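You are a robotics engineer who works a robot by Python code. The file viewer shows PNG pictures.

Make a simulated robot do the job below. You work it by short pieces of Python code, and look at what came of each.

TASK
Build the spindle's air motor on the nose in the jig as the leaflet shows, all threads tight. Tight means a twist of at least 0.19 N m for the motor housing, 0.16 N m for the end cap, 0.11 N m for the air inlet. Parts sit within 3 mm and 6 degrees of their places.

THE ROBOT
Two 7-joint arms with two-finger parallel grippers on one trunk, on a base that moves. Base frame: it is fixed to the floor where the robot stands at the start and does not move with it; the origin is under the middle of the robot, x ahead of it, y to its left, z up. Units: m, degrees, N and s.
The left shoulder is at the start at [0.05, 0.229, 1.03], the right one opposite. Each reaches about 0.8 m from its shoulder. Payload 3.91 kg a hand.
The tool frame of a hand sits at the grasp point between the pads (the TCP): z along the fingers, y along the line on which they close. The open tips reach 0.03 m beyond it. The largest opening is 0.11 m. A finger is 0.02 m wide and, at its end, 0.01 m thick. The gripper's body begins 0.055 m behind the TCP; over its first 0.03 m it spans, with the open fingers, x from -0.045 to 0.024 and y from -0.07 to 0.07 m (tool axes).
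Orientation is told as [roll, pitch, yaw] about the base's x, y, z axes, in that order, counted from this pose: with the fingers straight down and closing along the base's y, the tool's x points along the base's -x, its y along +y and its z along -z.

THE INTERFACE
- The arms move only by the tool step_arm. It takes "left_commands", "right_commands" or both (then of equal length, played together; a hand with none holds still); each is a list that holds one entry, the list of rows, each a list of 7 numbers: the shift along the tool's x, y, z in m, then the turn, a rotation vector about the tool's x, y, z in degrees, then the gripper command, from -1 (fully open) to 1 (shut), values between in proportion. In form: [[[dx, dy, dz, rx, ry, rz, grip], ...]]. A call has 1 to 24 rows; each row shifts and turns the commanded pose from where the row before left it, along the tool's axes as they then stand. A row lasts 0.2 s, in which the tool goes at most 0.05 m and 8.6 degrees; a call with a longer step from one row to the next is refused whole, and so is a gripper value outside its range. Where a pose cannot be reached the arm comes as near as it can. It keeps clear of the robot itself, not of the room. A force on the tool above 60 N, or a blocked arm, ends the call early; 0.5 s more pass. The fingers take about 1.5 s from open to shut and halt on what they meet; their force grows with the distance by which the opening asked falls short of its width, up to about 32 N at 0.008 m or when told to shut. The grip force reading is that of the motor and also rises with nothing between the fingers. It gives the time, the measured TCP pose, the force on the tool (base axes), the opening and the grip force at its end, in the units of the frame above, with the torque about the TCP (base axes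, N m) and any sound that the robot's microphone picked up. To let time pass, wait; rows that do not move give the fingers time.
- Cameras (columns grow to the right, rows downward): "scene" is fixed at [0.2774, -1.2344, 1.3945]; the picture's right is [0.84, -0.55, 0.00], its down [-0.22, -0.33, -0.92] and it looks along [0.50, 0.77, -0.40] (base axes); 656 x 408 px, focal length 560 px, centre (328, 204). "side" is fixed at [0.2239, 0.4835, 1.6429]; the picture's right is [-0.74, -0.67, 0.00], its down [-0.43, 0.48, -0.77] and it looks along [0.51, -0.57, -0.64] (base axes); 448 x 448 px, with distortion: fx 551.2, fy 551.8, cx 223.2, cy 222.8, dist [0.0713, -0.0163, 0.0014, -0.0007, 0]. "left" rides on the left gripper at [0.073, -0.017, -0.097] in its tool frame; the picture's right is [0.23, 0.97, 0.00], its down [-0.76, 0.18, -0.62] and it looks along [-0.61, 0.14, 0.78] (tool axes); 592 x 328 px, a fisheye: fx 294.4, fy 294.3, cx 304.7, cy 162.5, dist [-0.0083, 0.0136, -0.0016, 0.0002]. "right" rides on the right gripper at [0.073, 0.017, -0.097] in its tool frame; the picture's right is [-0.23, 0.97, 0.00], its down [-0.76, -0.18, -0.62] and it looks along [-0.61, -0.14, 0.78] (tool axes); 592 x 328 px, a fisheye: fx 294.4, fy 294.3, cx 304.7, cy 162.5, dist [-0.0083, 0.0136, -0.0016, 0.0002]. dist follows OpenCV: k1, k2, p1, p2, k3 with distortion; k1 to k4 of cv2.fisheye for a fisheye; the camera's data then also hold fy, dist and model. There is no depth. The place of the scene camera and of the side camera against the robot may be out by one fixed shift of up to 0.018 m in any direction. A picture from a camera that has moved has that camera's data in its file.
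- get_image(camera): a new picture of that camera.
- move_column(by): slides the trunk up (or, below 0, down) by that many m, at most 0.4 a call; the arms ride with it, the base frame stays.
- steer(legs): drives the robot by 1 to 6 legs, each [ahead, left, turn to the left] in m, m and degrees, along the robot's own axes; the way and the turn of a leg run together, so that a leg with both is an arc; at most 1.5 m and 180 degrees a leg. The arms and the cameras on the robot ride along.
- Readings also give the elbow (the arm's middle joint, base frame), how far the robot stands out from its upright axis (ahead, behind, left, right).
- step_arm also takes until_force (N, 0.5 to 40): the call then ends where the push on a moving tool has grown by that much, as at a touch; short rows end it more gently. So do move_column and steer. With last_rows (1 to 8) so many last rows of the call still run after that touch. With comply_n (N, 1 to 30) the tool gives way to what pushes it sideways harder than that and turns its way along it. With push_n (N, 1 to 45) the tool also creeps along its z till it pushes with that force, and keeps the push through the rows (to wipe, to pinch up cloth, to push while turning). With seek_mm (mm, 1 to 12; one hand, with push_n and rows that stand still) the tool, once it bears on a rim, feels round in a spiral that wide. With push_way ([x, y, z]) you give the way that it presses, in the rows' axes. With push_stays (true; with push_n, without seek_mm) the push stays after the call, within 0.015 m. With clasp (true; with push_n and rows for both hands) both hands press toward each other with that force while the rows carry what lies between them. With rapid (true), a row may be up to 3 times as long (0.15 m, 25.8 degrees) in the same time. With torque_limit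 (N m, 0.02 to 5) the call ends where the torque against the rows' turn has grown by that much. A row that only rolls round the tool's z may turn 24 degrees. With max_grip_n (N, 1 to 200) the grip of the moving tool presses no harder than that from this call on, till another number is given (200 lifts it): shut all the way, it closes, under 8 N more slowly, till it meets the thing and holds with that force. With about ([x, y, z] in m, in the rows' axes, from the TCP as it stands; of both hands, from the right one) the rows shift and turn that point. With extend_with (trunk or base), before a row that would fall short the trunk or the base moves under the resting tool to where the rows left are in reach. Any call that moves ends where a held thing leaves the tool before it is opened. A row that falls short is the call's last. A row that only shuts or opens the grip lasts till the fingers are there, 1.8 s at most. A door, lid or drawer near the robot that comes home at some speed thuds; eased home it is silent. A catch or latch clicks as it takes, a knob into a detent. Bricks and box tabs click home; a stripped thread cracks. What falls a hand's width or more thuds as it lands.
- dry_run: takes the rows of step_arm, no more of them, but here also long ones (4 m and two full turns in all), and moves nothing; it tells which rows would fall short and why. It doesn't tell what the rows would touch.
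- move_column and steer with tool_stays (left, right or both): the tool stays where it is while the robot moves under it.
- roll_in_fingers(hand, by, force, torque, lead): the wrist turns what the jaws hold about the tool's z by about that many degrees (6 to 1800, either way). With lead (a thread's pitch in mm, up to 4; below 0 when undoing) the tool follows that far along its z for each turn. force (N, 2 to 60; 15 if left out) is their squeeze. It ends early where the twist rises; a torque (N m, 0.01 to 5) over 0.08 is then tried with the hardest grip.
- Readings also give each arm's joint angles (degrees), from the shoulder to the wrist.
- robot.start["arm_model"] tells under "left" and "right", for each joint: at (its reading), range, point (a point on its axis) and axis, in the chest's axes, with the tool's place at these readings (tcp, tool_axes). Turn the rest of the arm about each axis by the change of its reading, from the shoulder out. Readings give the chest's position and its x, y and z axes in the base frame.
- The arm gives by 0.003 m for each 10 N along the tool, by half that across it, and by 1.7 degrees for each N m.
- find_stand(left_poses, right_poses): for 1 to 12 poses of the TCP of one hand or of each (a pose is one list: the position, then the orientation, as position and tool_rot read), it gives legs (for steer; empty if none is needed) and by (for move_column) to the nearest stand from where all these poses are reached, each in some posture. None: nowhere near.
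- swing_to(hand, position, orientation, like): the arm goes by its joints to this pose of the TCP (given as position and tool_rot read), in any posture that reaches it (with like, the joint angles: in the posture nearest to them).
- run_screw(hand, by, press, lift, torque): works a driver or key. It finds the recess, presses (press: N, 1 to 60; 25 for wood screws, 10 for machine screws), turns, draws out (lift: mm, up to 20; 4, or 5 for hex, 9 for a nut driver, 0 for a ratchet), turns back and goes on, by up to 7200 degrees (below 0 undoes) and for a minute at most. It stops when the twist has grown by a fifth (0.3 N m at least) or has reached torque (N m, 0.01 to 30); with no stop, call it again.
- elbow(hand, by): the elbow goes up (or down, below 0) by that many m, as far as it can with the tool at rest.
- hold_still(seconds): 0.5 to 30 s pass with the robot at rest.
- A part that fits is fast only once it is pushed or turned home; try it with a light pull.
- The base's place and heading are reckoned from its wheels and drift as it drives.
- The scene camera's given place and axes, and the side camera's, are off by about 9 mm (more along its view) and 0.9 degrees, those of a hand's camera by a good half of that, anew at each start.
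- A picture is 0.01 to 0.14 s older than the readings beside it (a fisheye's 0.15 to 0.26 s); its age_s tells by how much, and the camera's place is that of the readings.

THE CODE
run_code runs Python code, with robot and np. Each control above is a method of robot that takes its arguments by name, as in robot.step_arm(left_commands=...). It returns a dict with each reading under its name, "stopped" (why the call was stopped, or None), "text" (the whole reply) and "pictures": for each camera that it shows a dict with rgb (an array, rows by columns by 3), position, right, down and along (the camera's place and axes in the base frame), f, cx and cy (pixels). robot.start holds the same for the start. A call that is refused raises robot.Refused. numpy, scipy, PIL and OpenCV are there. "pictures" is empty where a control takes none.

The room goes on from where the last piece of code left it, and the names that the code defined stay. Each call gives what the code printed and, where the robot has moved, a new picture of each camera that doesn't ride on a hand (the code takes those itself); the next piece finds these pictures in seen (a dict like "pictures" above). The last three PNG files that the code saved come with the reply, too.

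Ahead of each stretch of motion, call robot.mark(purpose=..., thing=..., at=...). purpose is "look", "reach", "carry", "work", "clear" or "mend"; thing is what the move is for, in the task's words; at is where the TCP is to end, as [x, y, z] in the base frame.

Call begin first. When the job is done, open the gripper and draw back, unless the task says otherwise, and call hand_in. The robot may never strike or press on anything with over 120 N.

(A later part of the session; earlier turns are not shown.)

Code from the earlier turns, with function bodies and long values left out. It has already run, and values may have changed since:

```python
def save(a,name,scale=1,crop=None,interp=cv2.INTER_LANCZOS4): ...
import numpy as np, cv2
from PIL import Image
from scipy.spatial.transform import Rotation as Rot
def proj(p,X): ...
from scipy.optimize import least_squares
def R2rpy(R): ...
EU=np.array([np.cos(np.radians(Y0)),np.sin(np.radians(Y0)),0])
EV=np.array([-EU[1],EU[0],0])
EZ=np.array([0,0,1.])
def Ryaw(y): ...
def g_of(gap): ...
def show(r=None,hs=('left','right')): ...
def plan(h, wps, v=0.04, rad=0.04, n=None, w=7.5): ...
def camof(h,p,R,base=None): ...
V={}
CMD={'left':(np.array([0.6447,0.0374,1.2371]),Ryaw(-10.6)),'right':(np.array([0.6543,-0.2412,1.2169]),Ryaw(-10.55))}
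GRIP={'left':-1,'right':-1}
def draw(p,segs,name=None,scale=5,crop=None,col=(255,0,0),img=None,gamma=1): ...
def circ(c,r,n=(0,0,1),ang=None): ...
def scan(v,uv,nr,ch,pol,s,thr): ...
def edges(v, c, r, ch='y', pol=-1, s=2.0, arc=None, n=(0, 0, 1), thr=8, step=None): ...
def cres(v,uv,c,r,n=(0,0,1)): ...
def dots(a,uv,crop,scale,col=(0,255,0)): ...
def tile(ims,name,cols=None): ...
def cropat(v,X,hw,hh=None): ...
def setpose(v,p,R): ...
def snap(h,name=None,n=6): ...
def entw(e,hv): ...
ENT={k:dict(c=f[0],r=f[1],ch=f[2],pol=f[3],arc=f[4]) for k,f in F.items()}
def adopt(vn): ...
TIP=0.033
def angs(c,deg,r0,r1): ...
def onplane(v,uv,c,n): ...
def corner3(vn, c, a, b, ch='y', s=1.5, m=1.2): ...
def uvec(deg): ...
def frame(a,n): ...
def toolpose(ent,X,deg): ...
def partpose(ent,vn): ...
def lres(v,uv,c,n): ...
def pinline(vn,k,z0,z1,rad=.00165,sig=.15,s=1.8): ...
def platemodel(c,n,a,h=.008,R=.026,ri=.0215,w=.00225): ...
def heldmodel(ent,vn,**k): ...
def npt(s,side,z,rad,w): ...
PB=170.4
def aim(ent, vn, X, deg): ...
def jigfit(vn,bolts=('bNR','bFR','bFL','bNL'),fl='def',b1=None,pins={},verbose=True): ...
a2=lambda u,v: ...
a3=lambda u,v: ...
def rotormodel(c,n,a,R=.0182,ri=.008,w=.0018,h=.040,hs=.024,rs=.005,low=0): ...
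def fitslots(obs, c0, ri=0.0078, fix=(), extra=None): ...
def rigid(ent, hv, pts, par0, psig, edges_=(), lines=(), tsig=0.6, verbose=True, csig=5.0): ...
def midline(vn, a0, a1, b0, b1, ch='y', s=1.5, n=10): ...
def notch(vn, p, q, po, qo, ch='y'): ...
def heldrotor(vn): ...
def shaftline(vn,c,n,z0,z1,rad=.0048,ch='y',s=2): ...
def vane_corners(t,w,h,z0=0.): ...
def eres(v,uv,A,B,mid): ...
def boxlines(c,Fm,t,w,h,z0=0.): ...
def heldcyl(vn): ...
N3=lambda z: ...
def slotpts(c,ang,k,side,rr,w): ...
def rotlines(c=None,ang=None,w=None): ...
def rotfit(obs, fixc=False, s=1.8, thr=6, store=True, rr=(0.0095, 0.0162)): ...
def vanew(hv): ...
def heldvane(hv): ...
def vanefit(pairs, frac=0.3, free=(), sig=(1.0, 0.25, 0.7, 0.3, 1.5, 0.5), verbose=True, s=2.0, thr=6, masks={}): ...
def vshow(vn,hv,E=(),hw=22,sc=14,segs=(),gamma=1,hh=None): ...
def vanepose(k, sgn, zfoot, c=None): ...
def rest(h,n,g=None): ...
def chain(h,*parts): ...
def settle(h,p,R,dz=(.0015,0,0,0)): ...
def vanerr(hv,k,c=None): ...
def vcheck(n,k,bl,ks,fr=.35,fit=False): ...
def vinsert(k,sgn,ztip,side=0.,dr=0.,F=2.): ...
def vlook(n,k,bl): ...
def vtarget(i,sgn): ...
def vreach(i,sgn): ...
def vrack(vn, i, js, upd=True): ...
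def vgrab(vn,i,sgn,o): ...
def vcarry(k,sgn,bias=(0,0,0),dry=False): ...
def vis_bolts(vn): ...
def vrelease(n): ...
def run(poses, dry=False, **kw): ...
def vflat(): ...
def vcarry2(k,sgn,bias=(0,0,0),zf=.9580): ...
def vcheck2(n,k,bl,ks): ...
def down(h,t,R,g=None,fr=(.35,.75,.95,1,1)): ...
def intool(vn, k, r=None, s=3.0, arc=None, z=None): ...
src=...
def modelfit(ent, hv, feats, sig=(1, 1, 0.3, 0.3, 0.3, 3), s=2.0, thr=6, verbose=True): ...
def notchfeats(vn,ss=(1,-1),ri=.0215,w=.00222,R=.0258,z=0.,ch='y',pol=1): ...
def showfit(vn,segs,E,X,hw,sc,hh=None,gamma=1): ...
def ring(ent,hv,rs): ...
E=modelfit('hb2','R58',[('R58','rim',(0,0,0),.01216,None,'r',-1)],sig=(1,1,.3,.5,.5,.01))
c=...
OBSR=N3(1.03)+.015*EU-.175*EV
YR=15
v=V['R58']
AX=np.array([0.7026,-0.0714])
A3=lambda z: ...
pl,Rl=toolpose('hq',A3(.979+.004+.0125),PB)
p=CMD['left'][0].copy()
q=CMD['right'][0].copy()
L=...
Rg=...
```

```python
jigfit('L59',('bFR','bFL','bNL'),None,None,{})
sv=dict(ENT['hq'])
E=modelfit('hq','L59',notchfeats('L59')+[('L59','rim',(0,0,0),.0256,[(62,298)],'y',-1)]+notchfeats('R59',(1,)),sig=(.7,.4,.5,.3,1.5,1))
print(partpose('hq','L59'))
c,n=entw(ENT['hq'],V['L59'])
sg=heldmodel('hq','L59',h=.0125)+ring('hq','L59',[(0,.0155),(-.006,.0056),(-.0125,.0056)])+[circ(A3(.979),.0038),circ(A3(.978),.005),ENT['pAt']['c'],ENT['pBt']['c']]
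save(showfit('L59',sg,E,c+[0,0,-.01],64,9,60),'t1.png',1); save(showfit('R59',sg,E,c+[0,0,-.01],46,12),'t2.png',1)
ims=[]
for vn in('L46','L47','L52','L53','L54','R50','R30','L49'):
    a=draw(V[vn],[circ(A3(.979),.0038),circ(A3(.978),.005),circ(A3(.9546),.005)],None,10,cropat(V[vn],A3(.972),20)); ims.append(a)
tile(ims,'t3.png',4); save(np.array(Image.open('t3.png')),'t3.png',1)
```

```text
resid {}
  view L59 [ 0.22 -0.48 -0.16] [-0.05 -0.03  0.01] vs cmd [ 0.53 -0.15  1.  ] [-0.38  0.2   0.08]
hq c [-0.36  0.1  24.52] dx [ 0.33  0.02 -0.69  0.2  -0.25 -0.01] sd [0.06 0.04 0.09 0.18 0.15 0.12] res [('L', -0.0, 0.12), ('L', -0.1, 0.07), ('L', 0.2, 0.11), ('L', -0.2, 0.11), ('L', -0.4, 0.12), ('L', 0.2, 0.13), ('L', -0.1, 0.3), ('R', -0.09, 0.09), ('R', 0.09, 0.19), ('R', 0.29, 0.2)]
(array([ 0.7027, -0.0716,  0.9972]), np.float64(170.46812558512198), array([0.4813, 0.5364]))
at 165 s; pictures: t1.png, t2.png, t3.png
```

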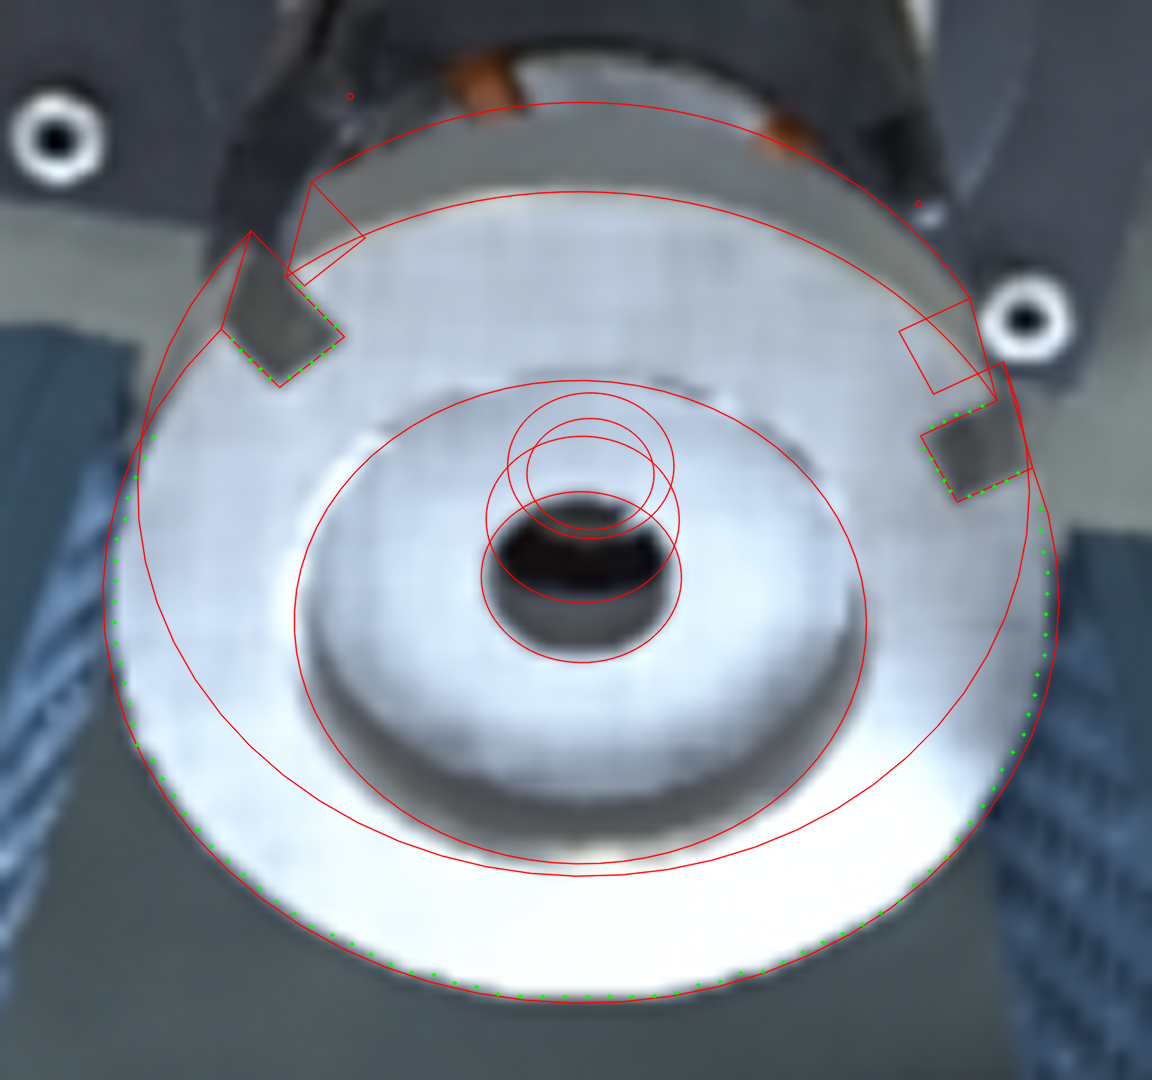

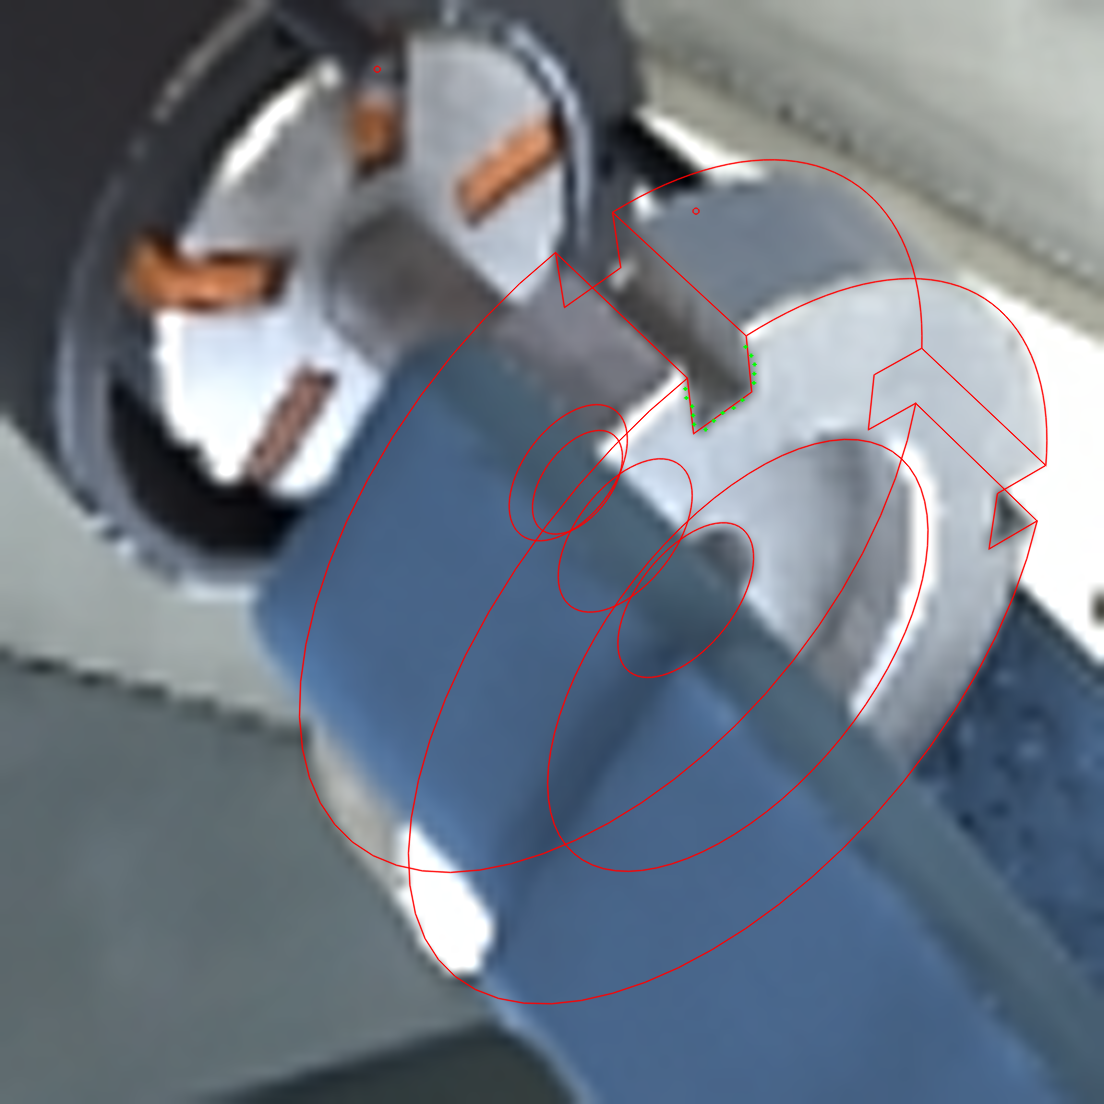

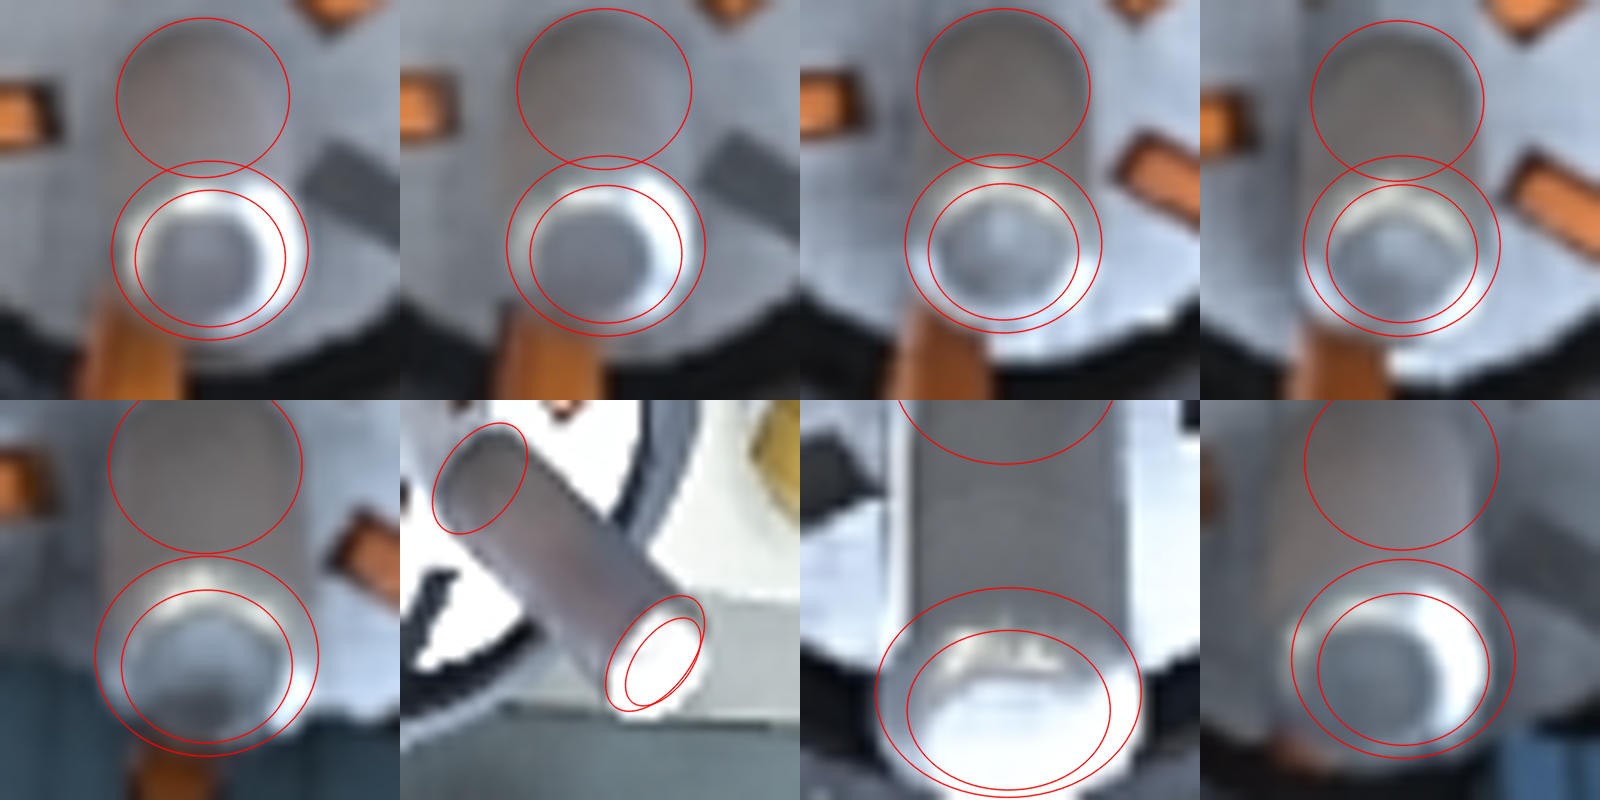

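```python
AX=np.array([0.7024,-0.07145])
p1,R1=aim('hq','L59',A3(.980+.012+.002),PB)
zs=[0,-.0015,-.003,-.0055,-.0095,-.0135,-.0165,-.0185,-.0205,-.024,-.0265,-.0285,-.030]
robot.mark(purpose='carry',thing='rear plate',at=[float(p1[0]),float(p1[1]),float(p1[2]-.0274)])
r=run({'left':[(p1+[0,0,z],R1,1.) for z in zs]},until_force=4); show(hs=['left'])
snap('left','L60'); snap('right','R60'); jigfit('R60',('bNR','bFR','bNL'),None,None,{}); jigfit('L60',('bNR','bFR','bNL'),None,None,{})
print(partpose('hq','L60')); c,n=entw(ENT['hq'],V['L60'])
sg=heldmodel('hq','L60',h=.012)+[circ(A3(.980),.0038),ENT['pAt']['c'],ENT['pBt']['c']]
save(showfit('L60',sg,[],c+[0,0,-.01],70,8,66),'t1.png',1); save(showfit('R60',sg,[],c+[0,0,-.01],50,11),'t2.png',1)
```

```text
t 167.8 stopped: stopped in row 13 (left hand): the force on the tool changed by as much as was asked; the commanded pose now lies on the row's line, as far along as the tool got {"left joints allow a turn about the tool's z of": [250.0, -120.0], 'stopped in row 13 (left hand)': "the force on the tool changed by as much as was asked; the commanded pose now lies on the row's line, as far along as the tool got"}
  left [ 0.701  -0.0718  0.9921] [0.6, -0.4, -10.8] err mm [-0.8 -0.1  3.6] deg [-0.    0.1   0.07] F [-0.3, -0.7, 0.0] T [-0.06, 0.02, 0.04] gap 0.051 15.6 q [ 115   18 -109  103  111  -76   78] {}
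resid {}
  view R60 [ 0.67 -0.26 -0.37] [-0.11 -0.07 -0.05] vs cmd [ 0.47 -0.39 -0.94] [ 0.    0.35 -0.41]
resid {}
  view L60 [ 0.32  0.4  -0.44] [ 0.03 -0.03  0.07] vs cmd [0.02 0.35 3.49] [0.03 0.08 0.15]
(array([ 0.7024, -0.0711,  0.9675]), np.float64(170.5506743231242), array([ 0.0793, -0.0273]))
at 168 s; pictures: scene, side, t1.png, t2.png
```

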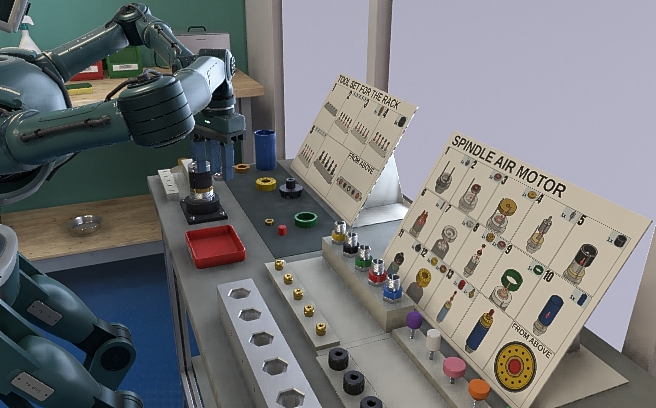

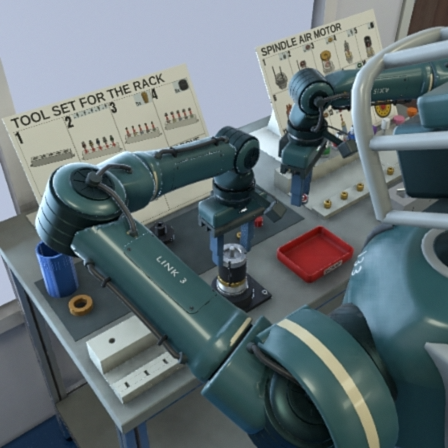

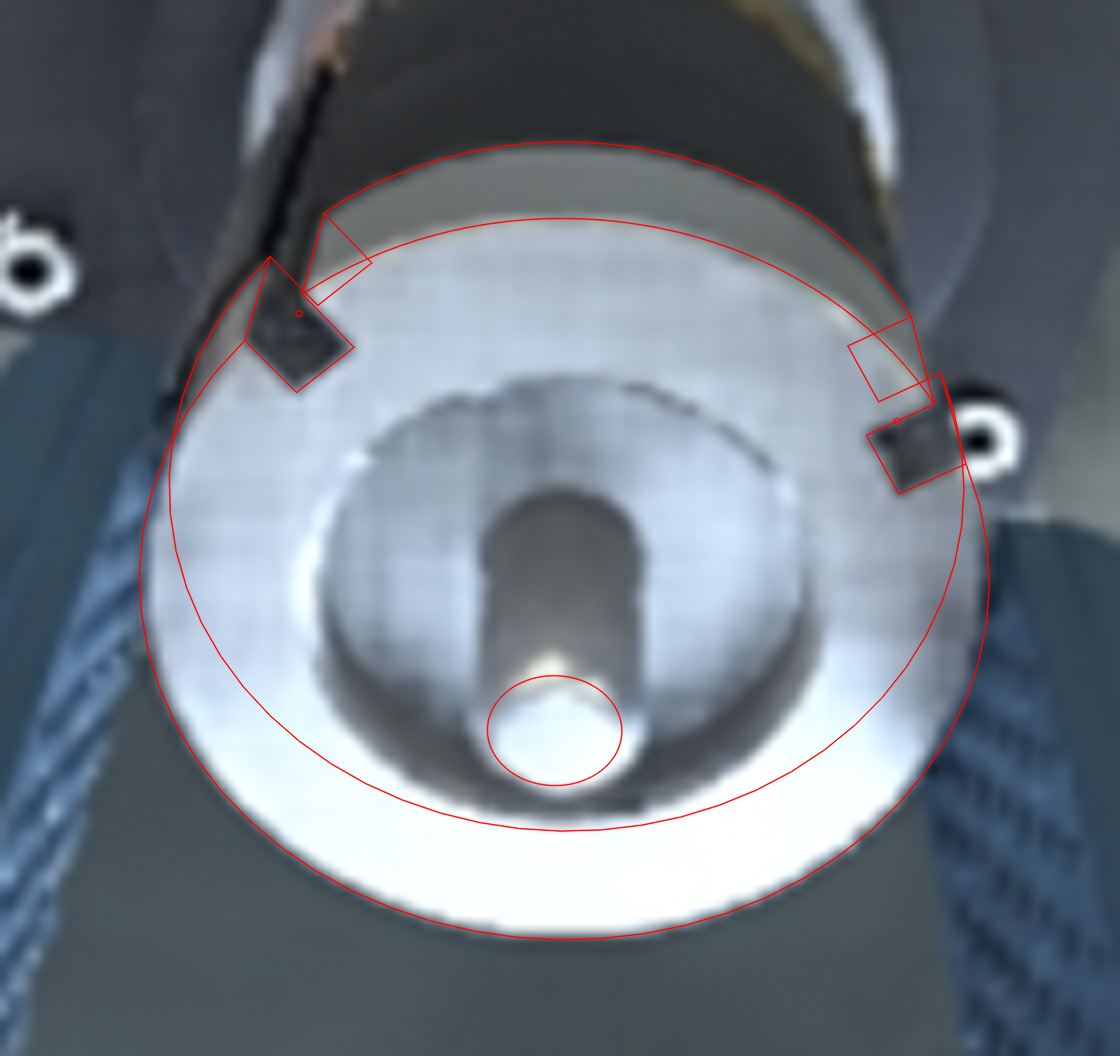

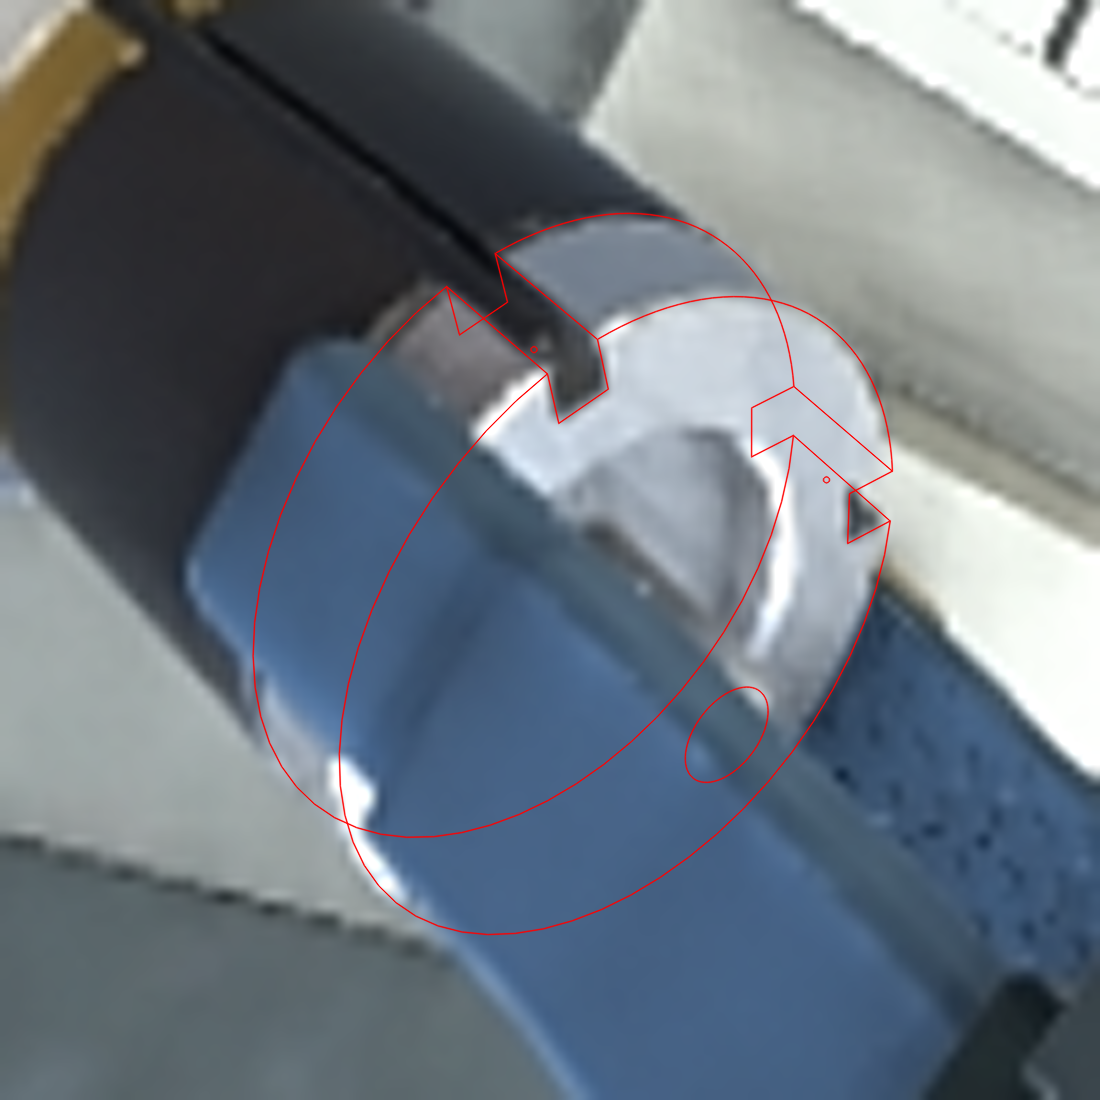

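```python
for du,z,yaw in[(-.012,.99,-28),(.015,1.03,-36),(.0,1.03,-32),(.015,1.04,-36)]:
    c=camof('left',N3(z)+du*EU+.175*EV,Ryaw(yaw),V['L60'])
    print((du,z,yaw),[tuple(np.round(proj(c,X)).astype(int).tolist()) for X in(N3(.967),N3(.98),N3(.995)-.026*EV,N3(.995)+.026*EU,ENT['bNR']['c'],ENT['bFL']['c'],ENT['bNL']['c'])])
OBSL=N3(1.03)+.015*EU+.175*EV; YL=-36
adopt('L60'); adopt('R60')
E=modelfit('hb2','R60',[('R60','rim',(0,0,0),.01216,None,'r',-1),('R59','rim',(0,0,0),.01216,None,'r',-1)],sig=(1,1,.3,.5,1.5,.01))
e=ENT['hb2']; e['a']=np.cross([0,-1.,0],e['n']); e['a']/=np.linalg.norm(e['a']); print(e)
pr,Rr=toolpose('hb2',A3(.980+.004+.008),180.); print(pr,R2rpy(Rr))
p=CMD['left'][0].copy(); q=CMD['right'][0].copy()
L=chain('left',lambda:rest('left',2,g_of(.062)),lambda:[(p+[0,0,z],CMD['left'][1],GRIP['left']) for z in(.008,.022)],lambda:plan('left',[(np.r_[p[:2],1.03],None,None),(OBSL,YL,None)],v=.03,rad=.008))
Rg=chain('right',lambda:rest('right',5),lambda:plan('right',[(np.r_[pr[:2],1.031],Rr,None)],v=.027))+settle('right',pr,Rr,(.004,.001,0,0))
for i,b in enumerate(Rg):
    a=L[min(i,len(L)-1)]; print(round(np.linalg.norm((a[0]-b[0])[:2]),3),'L r %.3f z %.3f'%(np.linalg.norm(a[0][:2]-AX),a[0][2]),'R r %.3f z %.3f'%(np.linalg.norm(b[0][:2]-AX),b[0][2]))
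```

```text
(-0.012, 0.99, -28) [(53, 169), (43, 181), (14, 196), (52, 223), (69, 78), (172, 122), (151, 55)]
(0.015, 1.03, -36) [(79, 134), (70, 144), (43, 162), (79, 182), (89, 68), (186, 93), (161, 34)]
(0.0, 1.03, -32) [(81, 137), (72, 147), (44, 163), (79, 185), (91, 67), (187, 99), (166, 39)]
(0.015, 1.04, -36) [(85, 128), (77, 137), (50, 154), (85, 173), (94, 65), (189, 89), (165, 31)]
hb2 c [ 0.43 -0.23 28.33] dx [-0.01 -0.01 -0.06  0.15  0.07 -0.  ] sd [0.12 0.04 0.21 0.34 0.37 0.01] res [('R', -0.0, 0.17), ('R', -0.0, 0.15)]
{'hand': 'right', 'c': array([ 0.0004, -0.0002,  0.0283]), 'n': array([-0.002,  0.003, -1.   ]), 'a': array([ 1.   ,  0.   , -0.002]), 'r': None}
[ 0.7028 -0.0713  1.0203] [ 0.172  -0.1138 -0.0003]
0.176 L r 0.001 z 0.992 R r 0.176 z 1.029
0.176 L r 0.001 z 0.992 R r 0.176 z 1.029
0.176 L r 0.001 z 1.000 R r 0.176 z 1.029
0.176 L r 0.001 z 1.014 R r 0.176 z 1.029
0.179 L r 0.003 z 1.029 R r 0.176 z 1.029
0.191 L r 0.028 z 1.030 R r 0.163 z 1.029
0.197 L r 0.057 z 1.030 R r 0.141 z 1.029
0.202 L r 0.085 z 1.030 R r 0.118 z 1.030
0.208 L r 0.114 z 1.030 R r 0.095 z 1.030
0.214 L r 0.143 z 1.030 R r 0.072 z 1.030
0.213 L r 0.165 z 1.030 R r 0.049 z 1.030
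0.201 L r 0.176 z 1.030 R r 0.026 z 1.031
0.184 L r 0.176 z 1.030 R r 0.009 z 1.031
0.175 L r 0.176 z 1.030 R r 0.000 z 1.031
0.175 L r 0.176 z 1.030 R r 0.000 z 1.024
0.175 L r 0.176 z 1.030 R r 0.000 z 1.021
0.175 L r 0.176 z 1.030 R r 0.000 z 1.020
0.175 L r 0.176 z 1.030 R r 0.000 z 1.020
at 168 s; pictures: none, as the robot has not moved
```

```python
robot.mark(purpose='carry',thing='second bearing',at=[float(x) for x in pr])
r=run({'left':list(L),'right':list(Rg)}); show()
snap('left','L61'); snap('right','R61')
jigfit('L61',('bNR','bFL','bNL'),None,None,{})
sg=ring('hb2','R61',[(0,.01216),(0,.015),(-.008,.015),(0,.0054)])+platemodel(A3(.967),EZ,uvec(PB),h=.012)
save(draw(V['R61'],sg+[ENT[b]['c'] for b in('bNR','bFR','bFL','bNL')],None,5,(170,0,440,200)),'t1.png',1)
save(draw(V['L61'],sg,None,7,(20,70,170,210)),'t2.png',1)
```

```text
t 171.8 stopped: None {"left joints allow a turn about the tool's z of": [200.0, -150.0], "right joints allow a turn about the tool's z of": [320.0, -60.0]}
  left [0.7502 0.0987 1.0299] [-0.1, -0.2, -36.1] err mm [ 0.8  1.  -0.1] deg [-0.2 -0.1 -0.1] F [0.3, -1.3, 0.6] T [-0.03, -0.01, -0.02] gap 0.0623 0.0 q [ 118   49 -107  110  108  -88   33] {}
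  right [ 0.7014 -0.0719  1.021 ] [0.3, -0.3, 0.2] err mm [-1.4 -0.6  0.7] deg [ 0.13 -0.19  0.2 ] F [-0.1, -0.3, 0.6] T [0.01, 0.05, 0.0] gap 0.0289 15.1 q [ 108   11  -96   94  -72   86 -109] {}
resid {}
  view L61 [-0.43 -0.01  0.05] [ 0.01  0.04 -0.04] vs cmd [0.59 1.25 0.71] [-0.19 -0.05 -0.03]
at 172 s; pictures: scene, side, t1.png, t2.png
```

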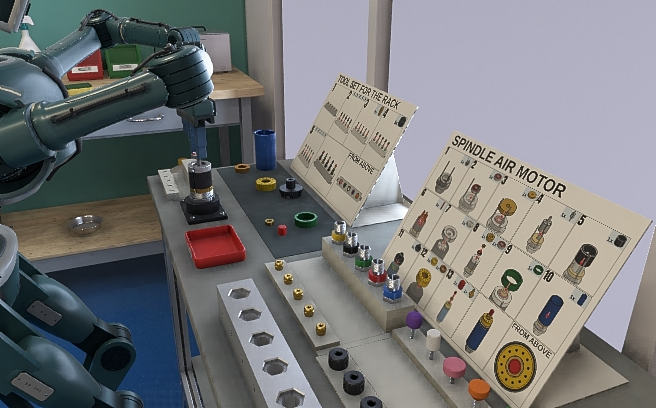

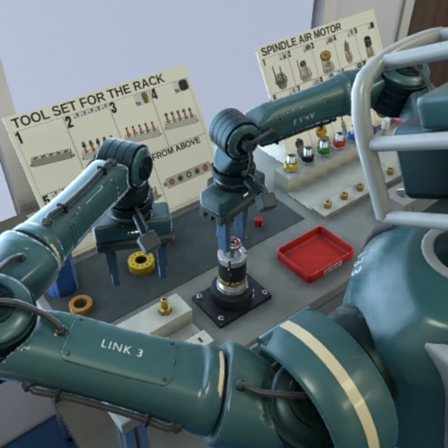

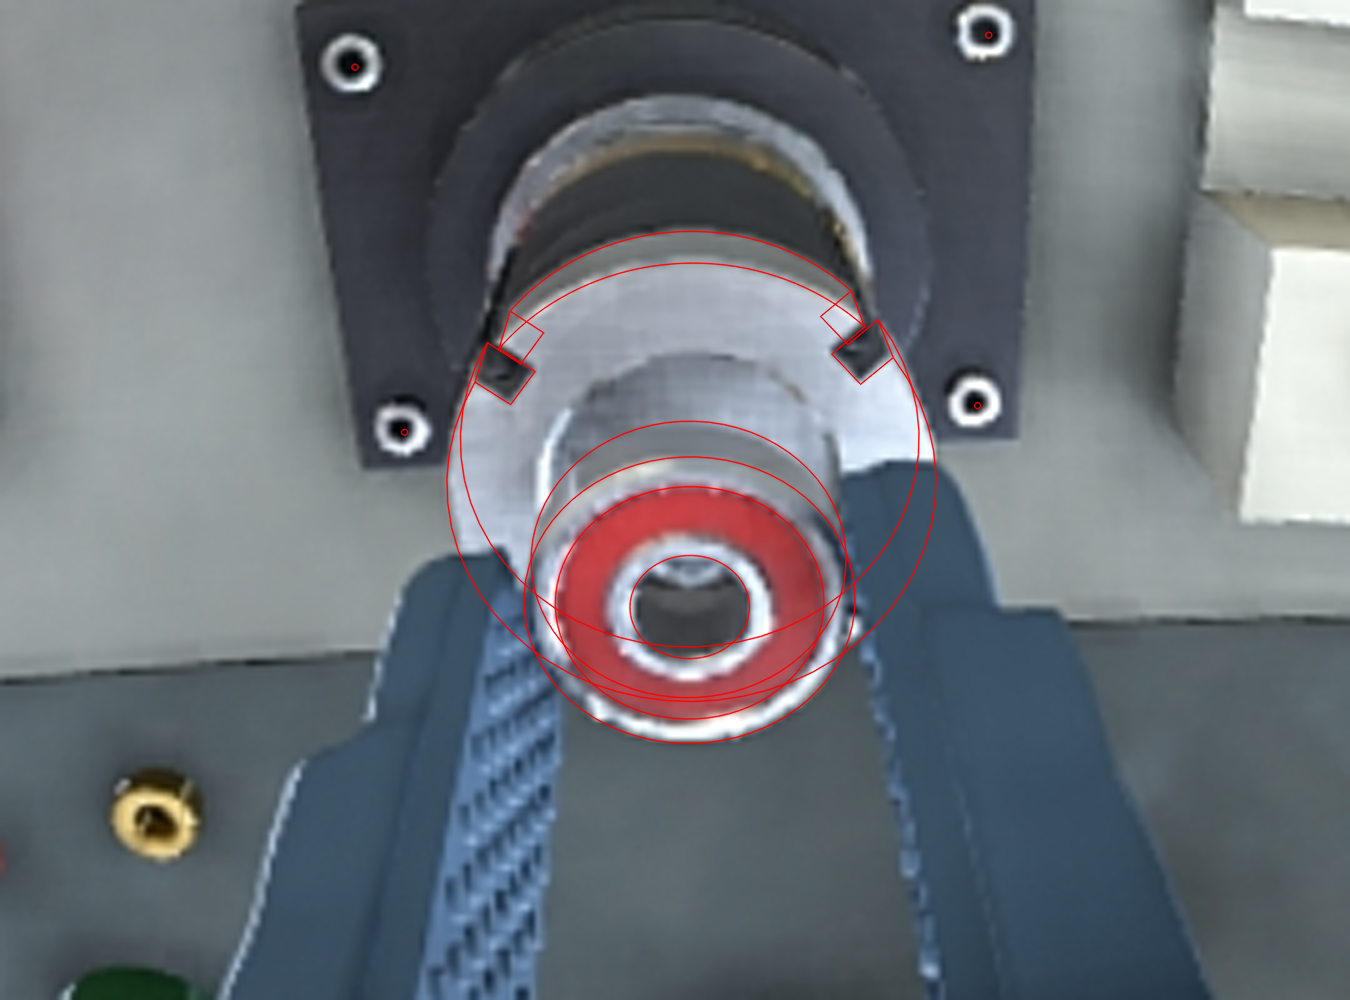

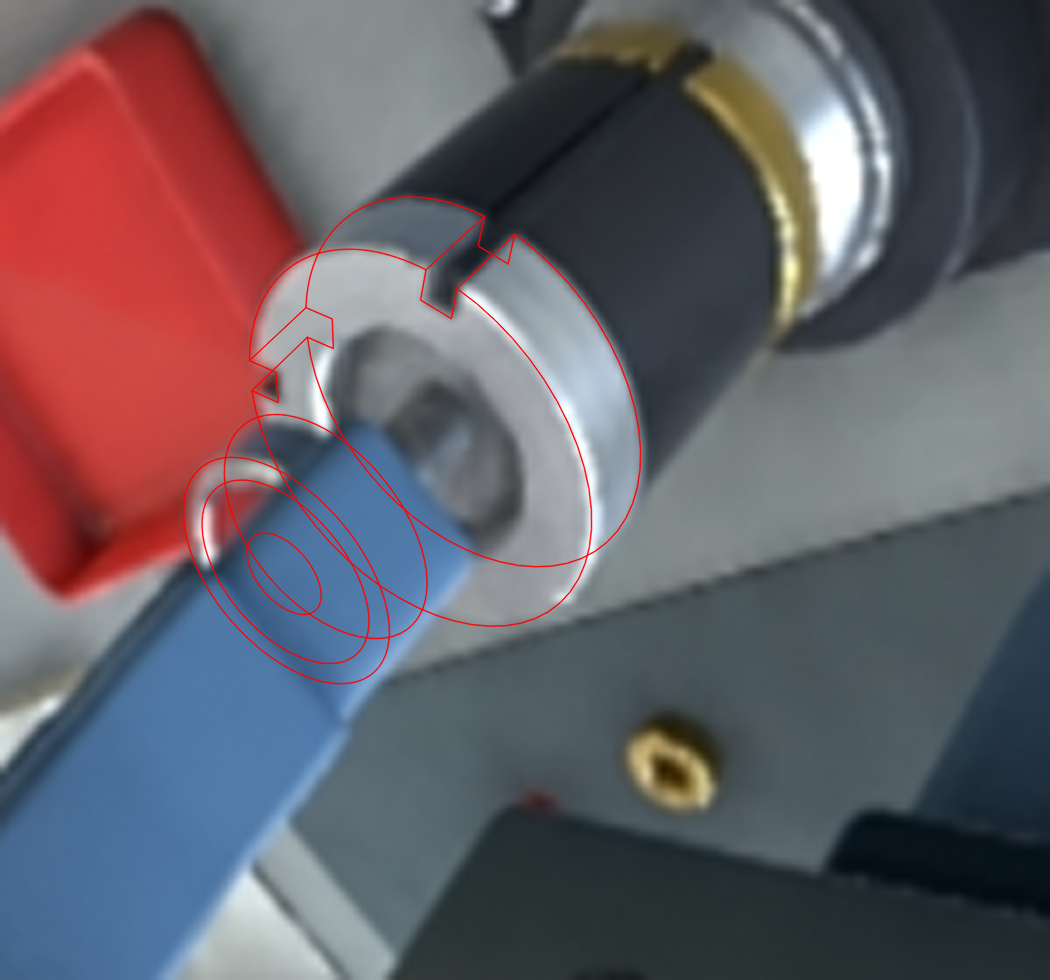

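```python
jigfit('R61',('bNR','bFR','bFL','bNL'),None,None,{})
ENT['wq']=dict(c=A3(.967),n=EZ.copy(),a=uvec(PB),r=None)
E=modelfit('wq',None,notchfeats('R61')+notchfeats('L61',(-1,))+[('L61','rim',(0,0,0),.0256,[(60,100),(200,240)],'y',-1),('R61','rim',(0,0,0),.0257,[(-35,35)],'y',-1)],sig=(.5,.5,.7,.1,.1,1))
print(partpose('hb2','R61'))
sg=ring('hb2','R61',[(0,.01216),(0,.015),(-.008,.015),(0,.0054),(-.008,.0054)])+platemodel(ENT['wq']['c'],EZ,ENT['wq']['a'],h=.012)+[circ(A3(.98),.0038),circ(ENT['wq']['c'],.0157)]
save(showfit('R61',sg,E,A3(.978),58,10),'t1.png',1); save(showfit('L61',sg,E,A3(.978),42,12),'t2.png',1)
```

```text
resid {}
  view R61 [0.54 0.34 0.03] [ 0.04 -0.06  0.01] vs cmd [-0.91 -0.1   0.57] [ 0.22 -0.29  0.24]
wq c [702.37 -71.16 966.76] dx [-0.03  0.29 -0.24  0.02  0.01 -0.26] sd [0.04 0.07 0.09 0.1  0.09 0.15] res [('R', -0.63, 0.1), ('R', -0.67, 0.06), ('R', -0.28, 0.08), ('R', -0.26, 0.11), ('R', 0.11, 0.14), ('R', 0.31, 0.11), ('L', -0.2, 0.07), ('L', 0.12, 0.14), ('L', 0.22, 0.04), ('L', 0.0, 0.3), ('R', 0.42, 0.41)]
(array([ 0.7016, -0.0714,  0.9926]), np.float64(180.2415300175178), array([-0.2881, -0.222 ]))
at 172 s; pictures: t1.png, t2.png
```

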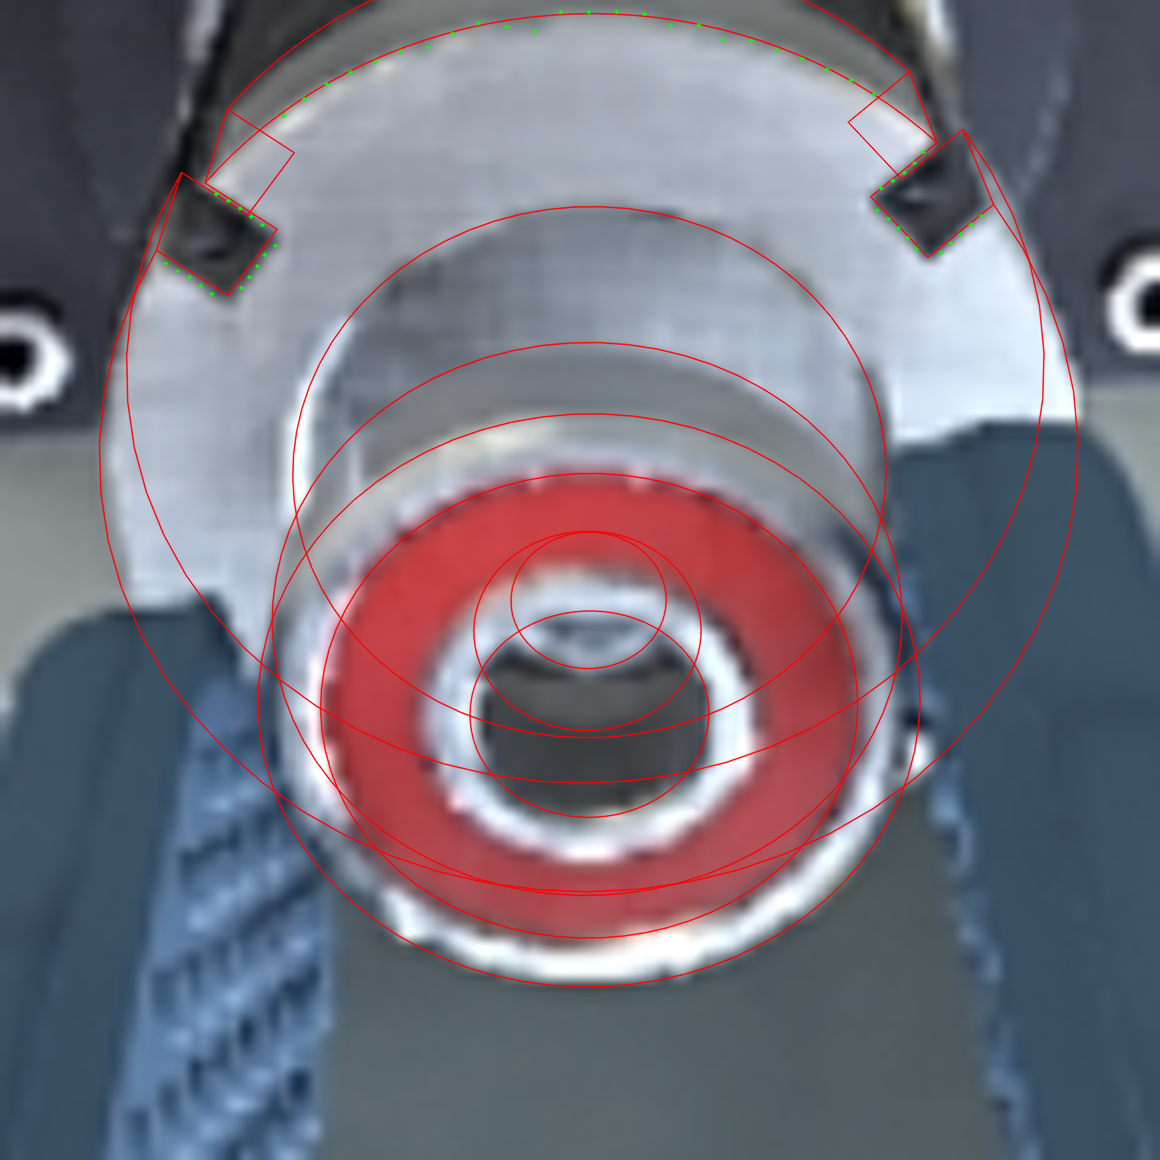

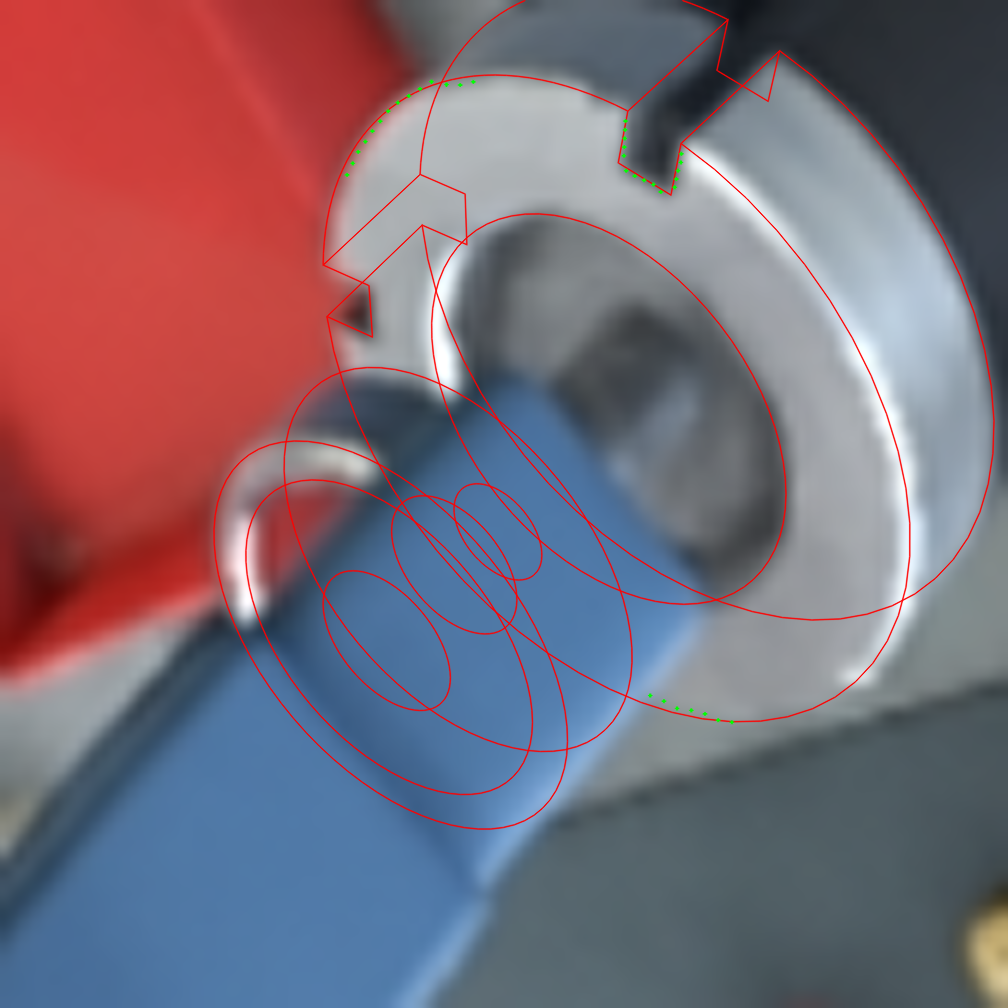

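```python
AX=np.array([0.70245,-0.0713])
p1,R1=aim('hb2','R61',A3(.980+.008+.002),180.2)
ze=.9668+.0004+TIP
zs=[p1[2]+z for z in(0,-.001,-.0025,-.005,-.009,-.013,-.015,-.0168)]+[ze,ze]; print(np.round(zs,4))
robot.mark(purpose='carry',thing='second bearing',at=[float(p1[0]),float(p1[1]),ze])
r=run({'right':[(np.r_[p1[:2],z],R1,1.) for z in zs]},until_force=3); show(hs=['right'])
snap('left','L62'); snap('right','R62'); jigfit('L62',('bNR','bFL','bNL'),None,None,{}); jigfit('R62',('bNR','bNL'),None,None,{})
sv=dict(ENT['hb2']); E=modelfit('hb2','R62',[('R62','rim',(0,0,0),.01216,None,'r',-1)],sig=(1,1,.3,.5,1.5,.01)); print(partpose('hb2','R62'),V['R62']['tp'][2]-TIP)
sg=ring('hb2','R62',[(0,.01216),(0,.015),(-.008,.015)])+platemodel(ENT['wq']['c'],EZ,ENT['wq']['a'],h=.012)+[circ(A3(.98),.0038)]
save(showfit('R62',sg,E,A3(.97),62,9),'t1.png',1); save(showfit('L62',sg,E,A3(.97),42,12),'t2.png',1)
```

```text
[1.0183 1.0173 1.0158 1.0133 1.0093 1.0053 1.0033 1.0015 1.0002 1.0002]
t 173.9 stopped: None {"right joints allow a turn about the tool's z of": [320.0, -60.0]}
  right [ 0.7029 -0.0717  0.9995] [0.2, 0.4, 0.2] err mm [ 0.1 -0.5 -0.7] deg [0.03 0.51 0.  ] F [-0.6, 0.8, -0.6] T [-0.02, 0.02, 0.01] gap 0.0289 15.3 q [ 106   10  -97   94  -74   85 -109] {}
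resid {}
  view L62 [-0.33 -0.09  0.01] [ 0.01  0.03 -0.05] vs cmd [0.64 1.17 0.66] [-0.19 -0.05 -0.03]
resid {}
  view R62 [0.29 0.37 0.13] [ 0.04 -0.03 -0.01] vs cmd [0.68 0.17 0.36] [0.05 0.47 0.01]
hb2 c [ 0.42 -0.21 28.31] dx [-0.01  0.02 -0.01  0.02  0.15 -0.  ] sd [0.14 0.05 0.24 0.4  0.47 0.01] res [('R', -0.0, 0.15)]
(array([ 0.7029, -0.0711,  0.9722]), np.float64(180.21005333469813), array([ 0.3171, -0.0323])) 0.967561382282499
at 174 s; pictures: scene, side, t1.png, t2.png
```

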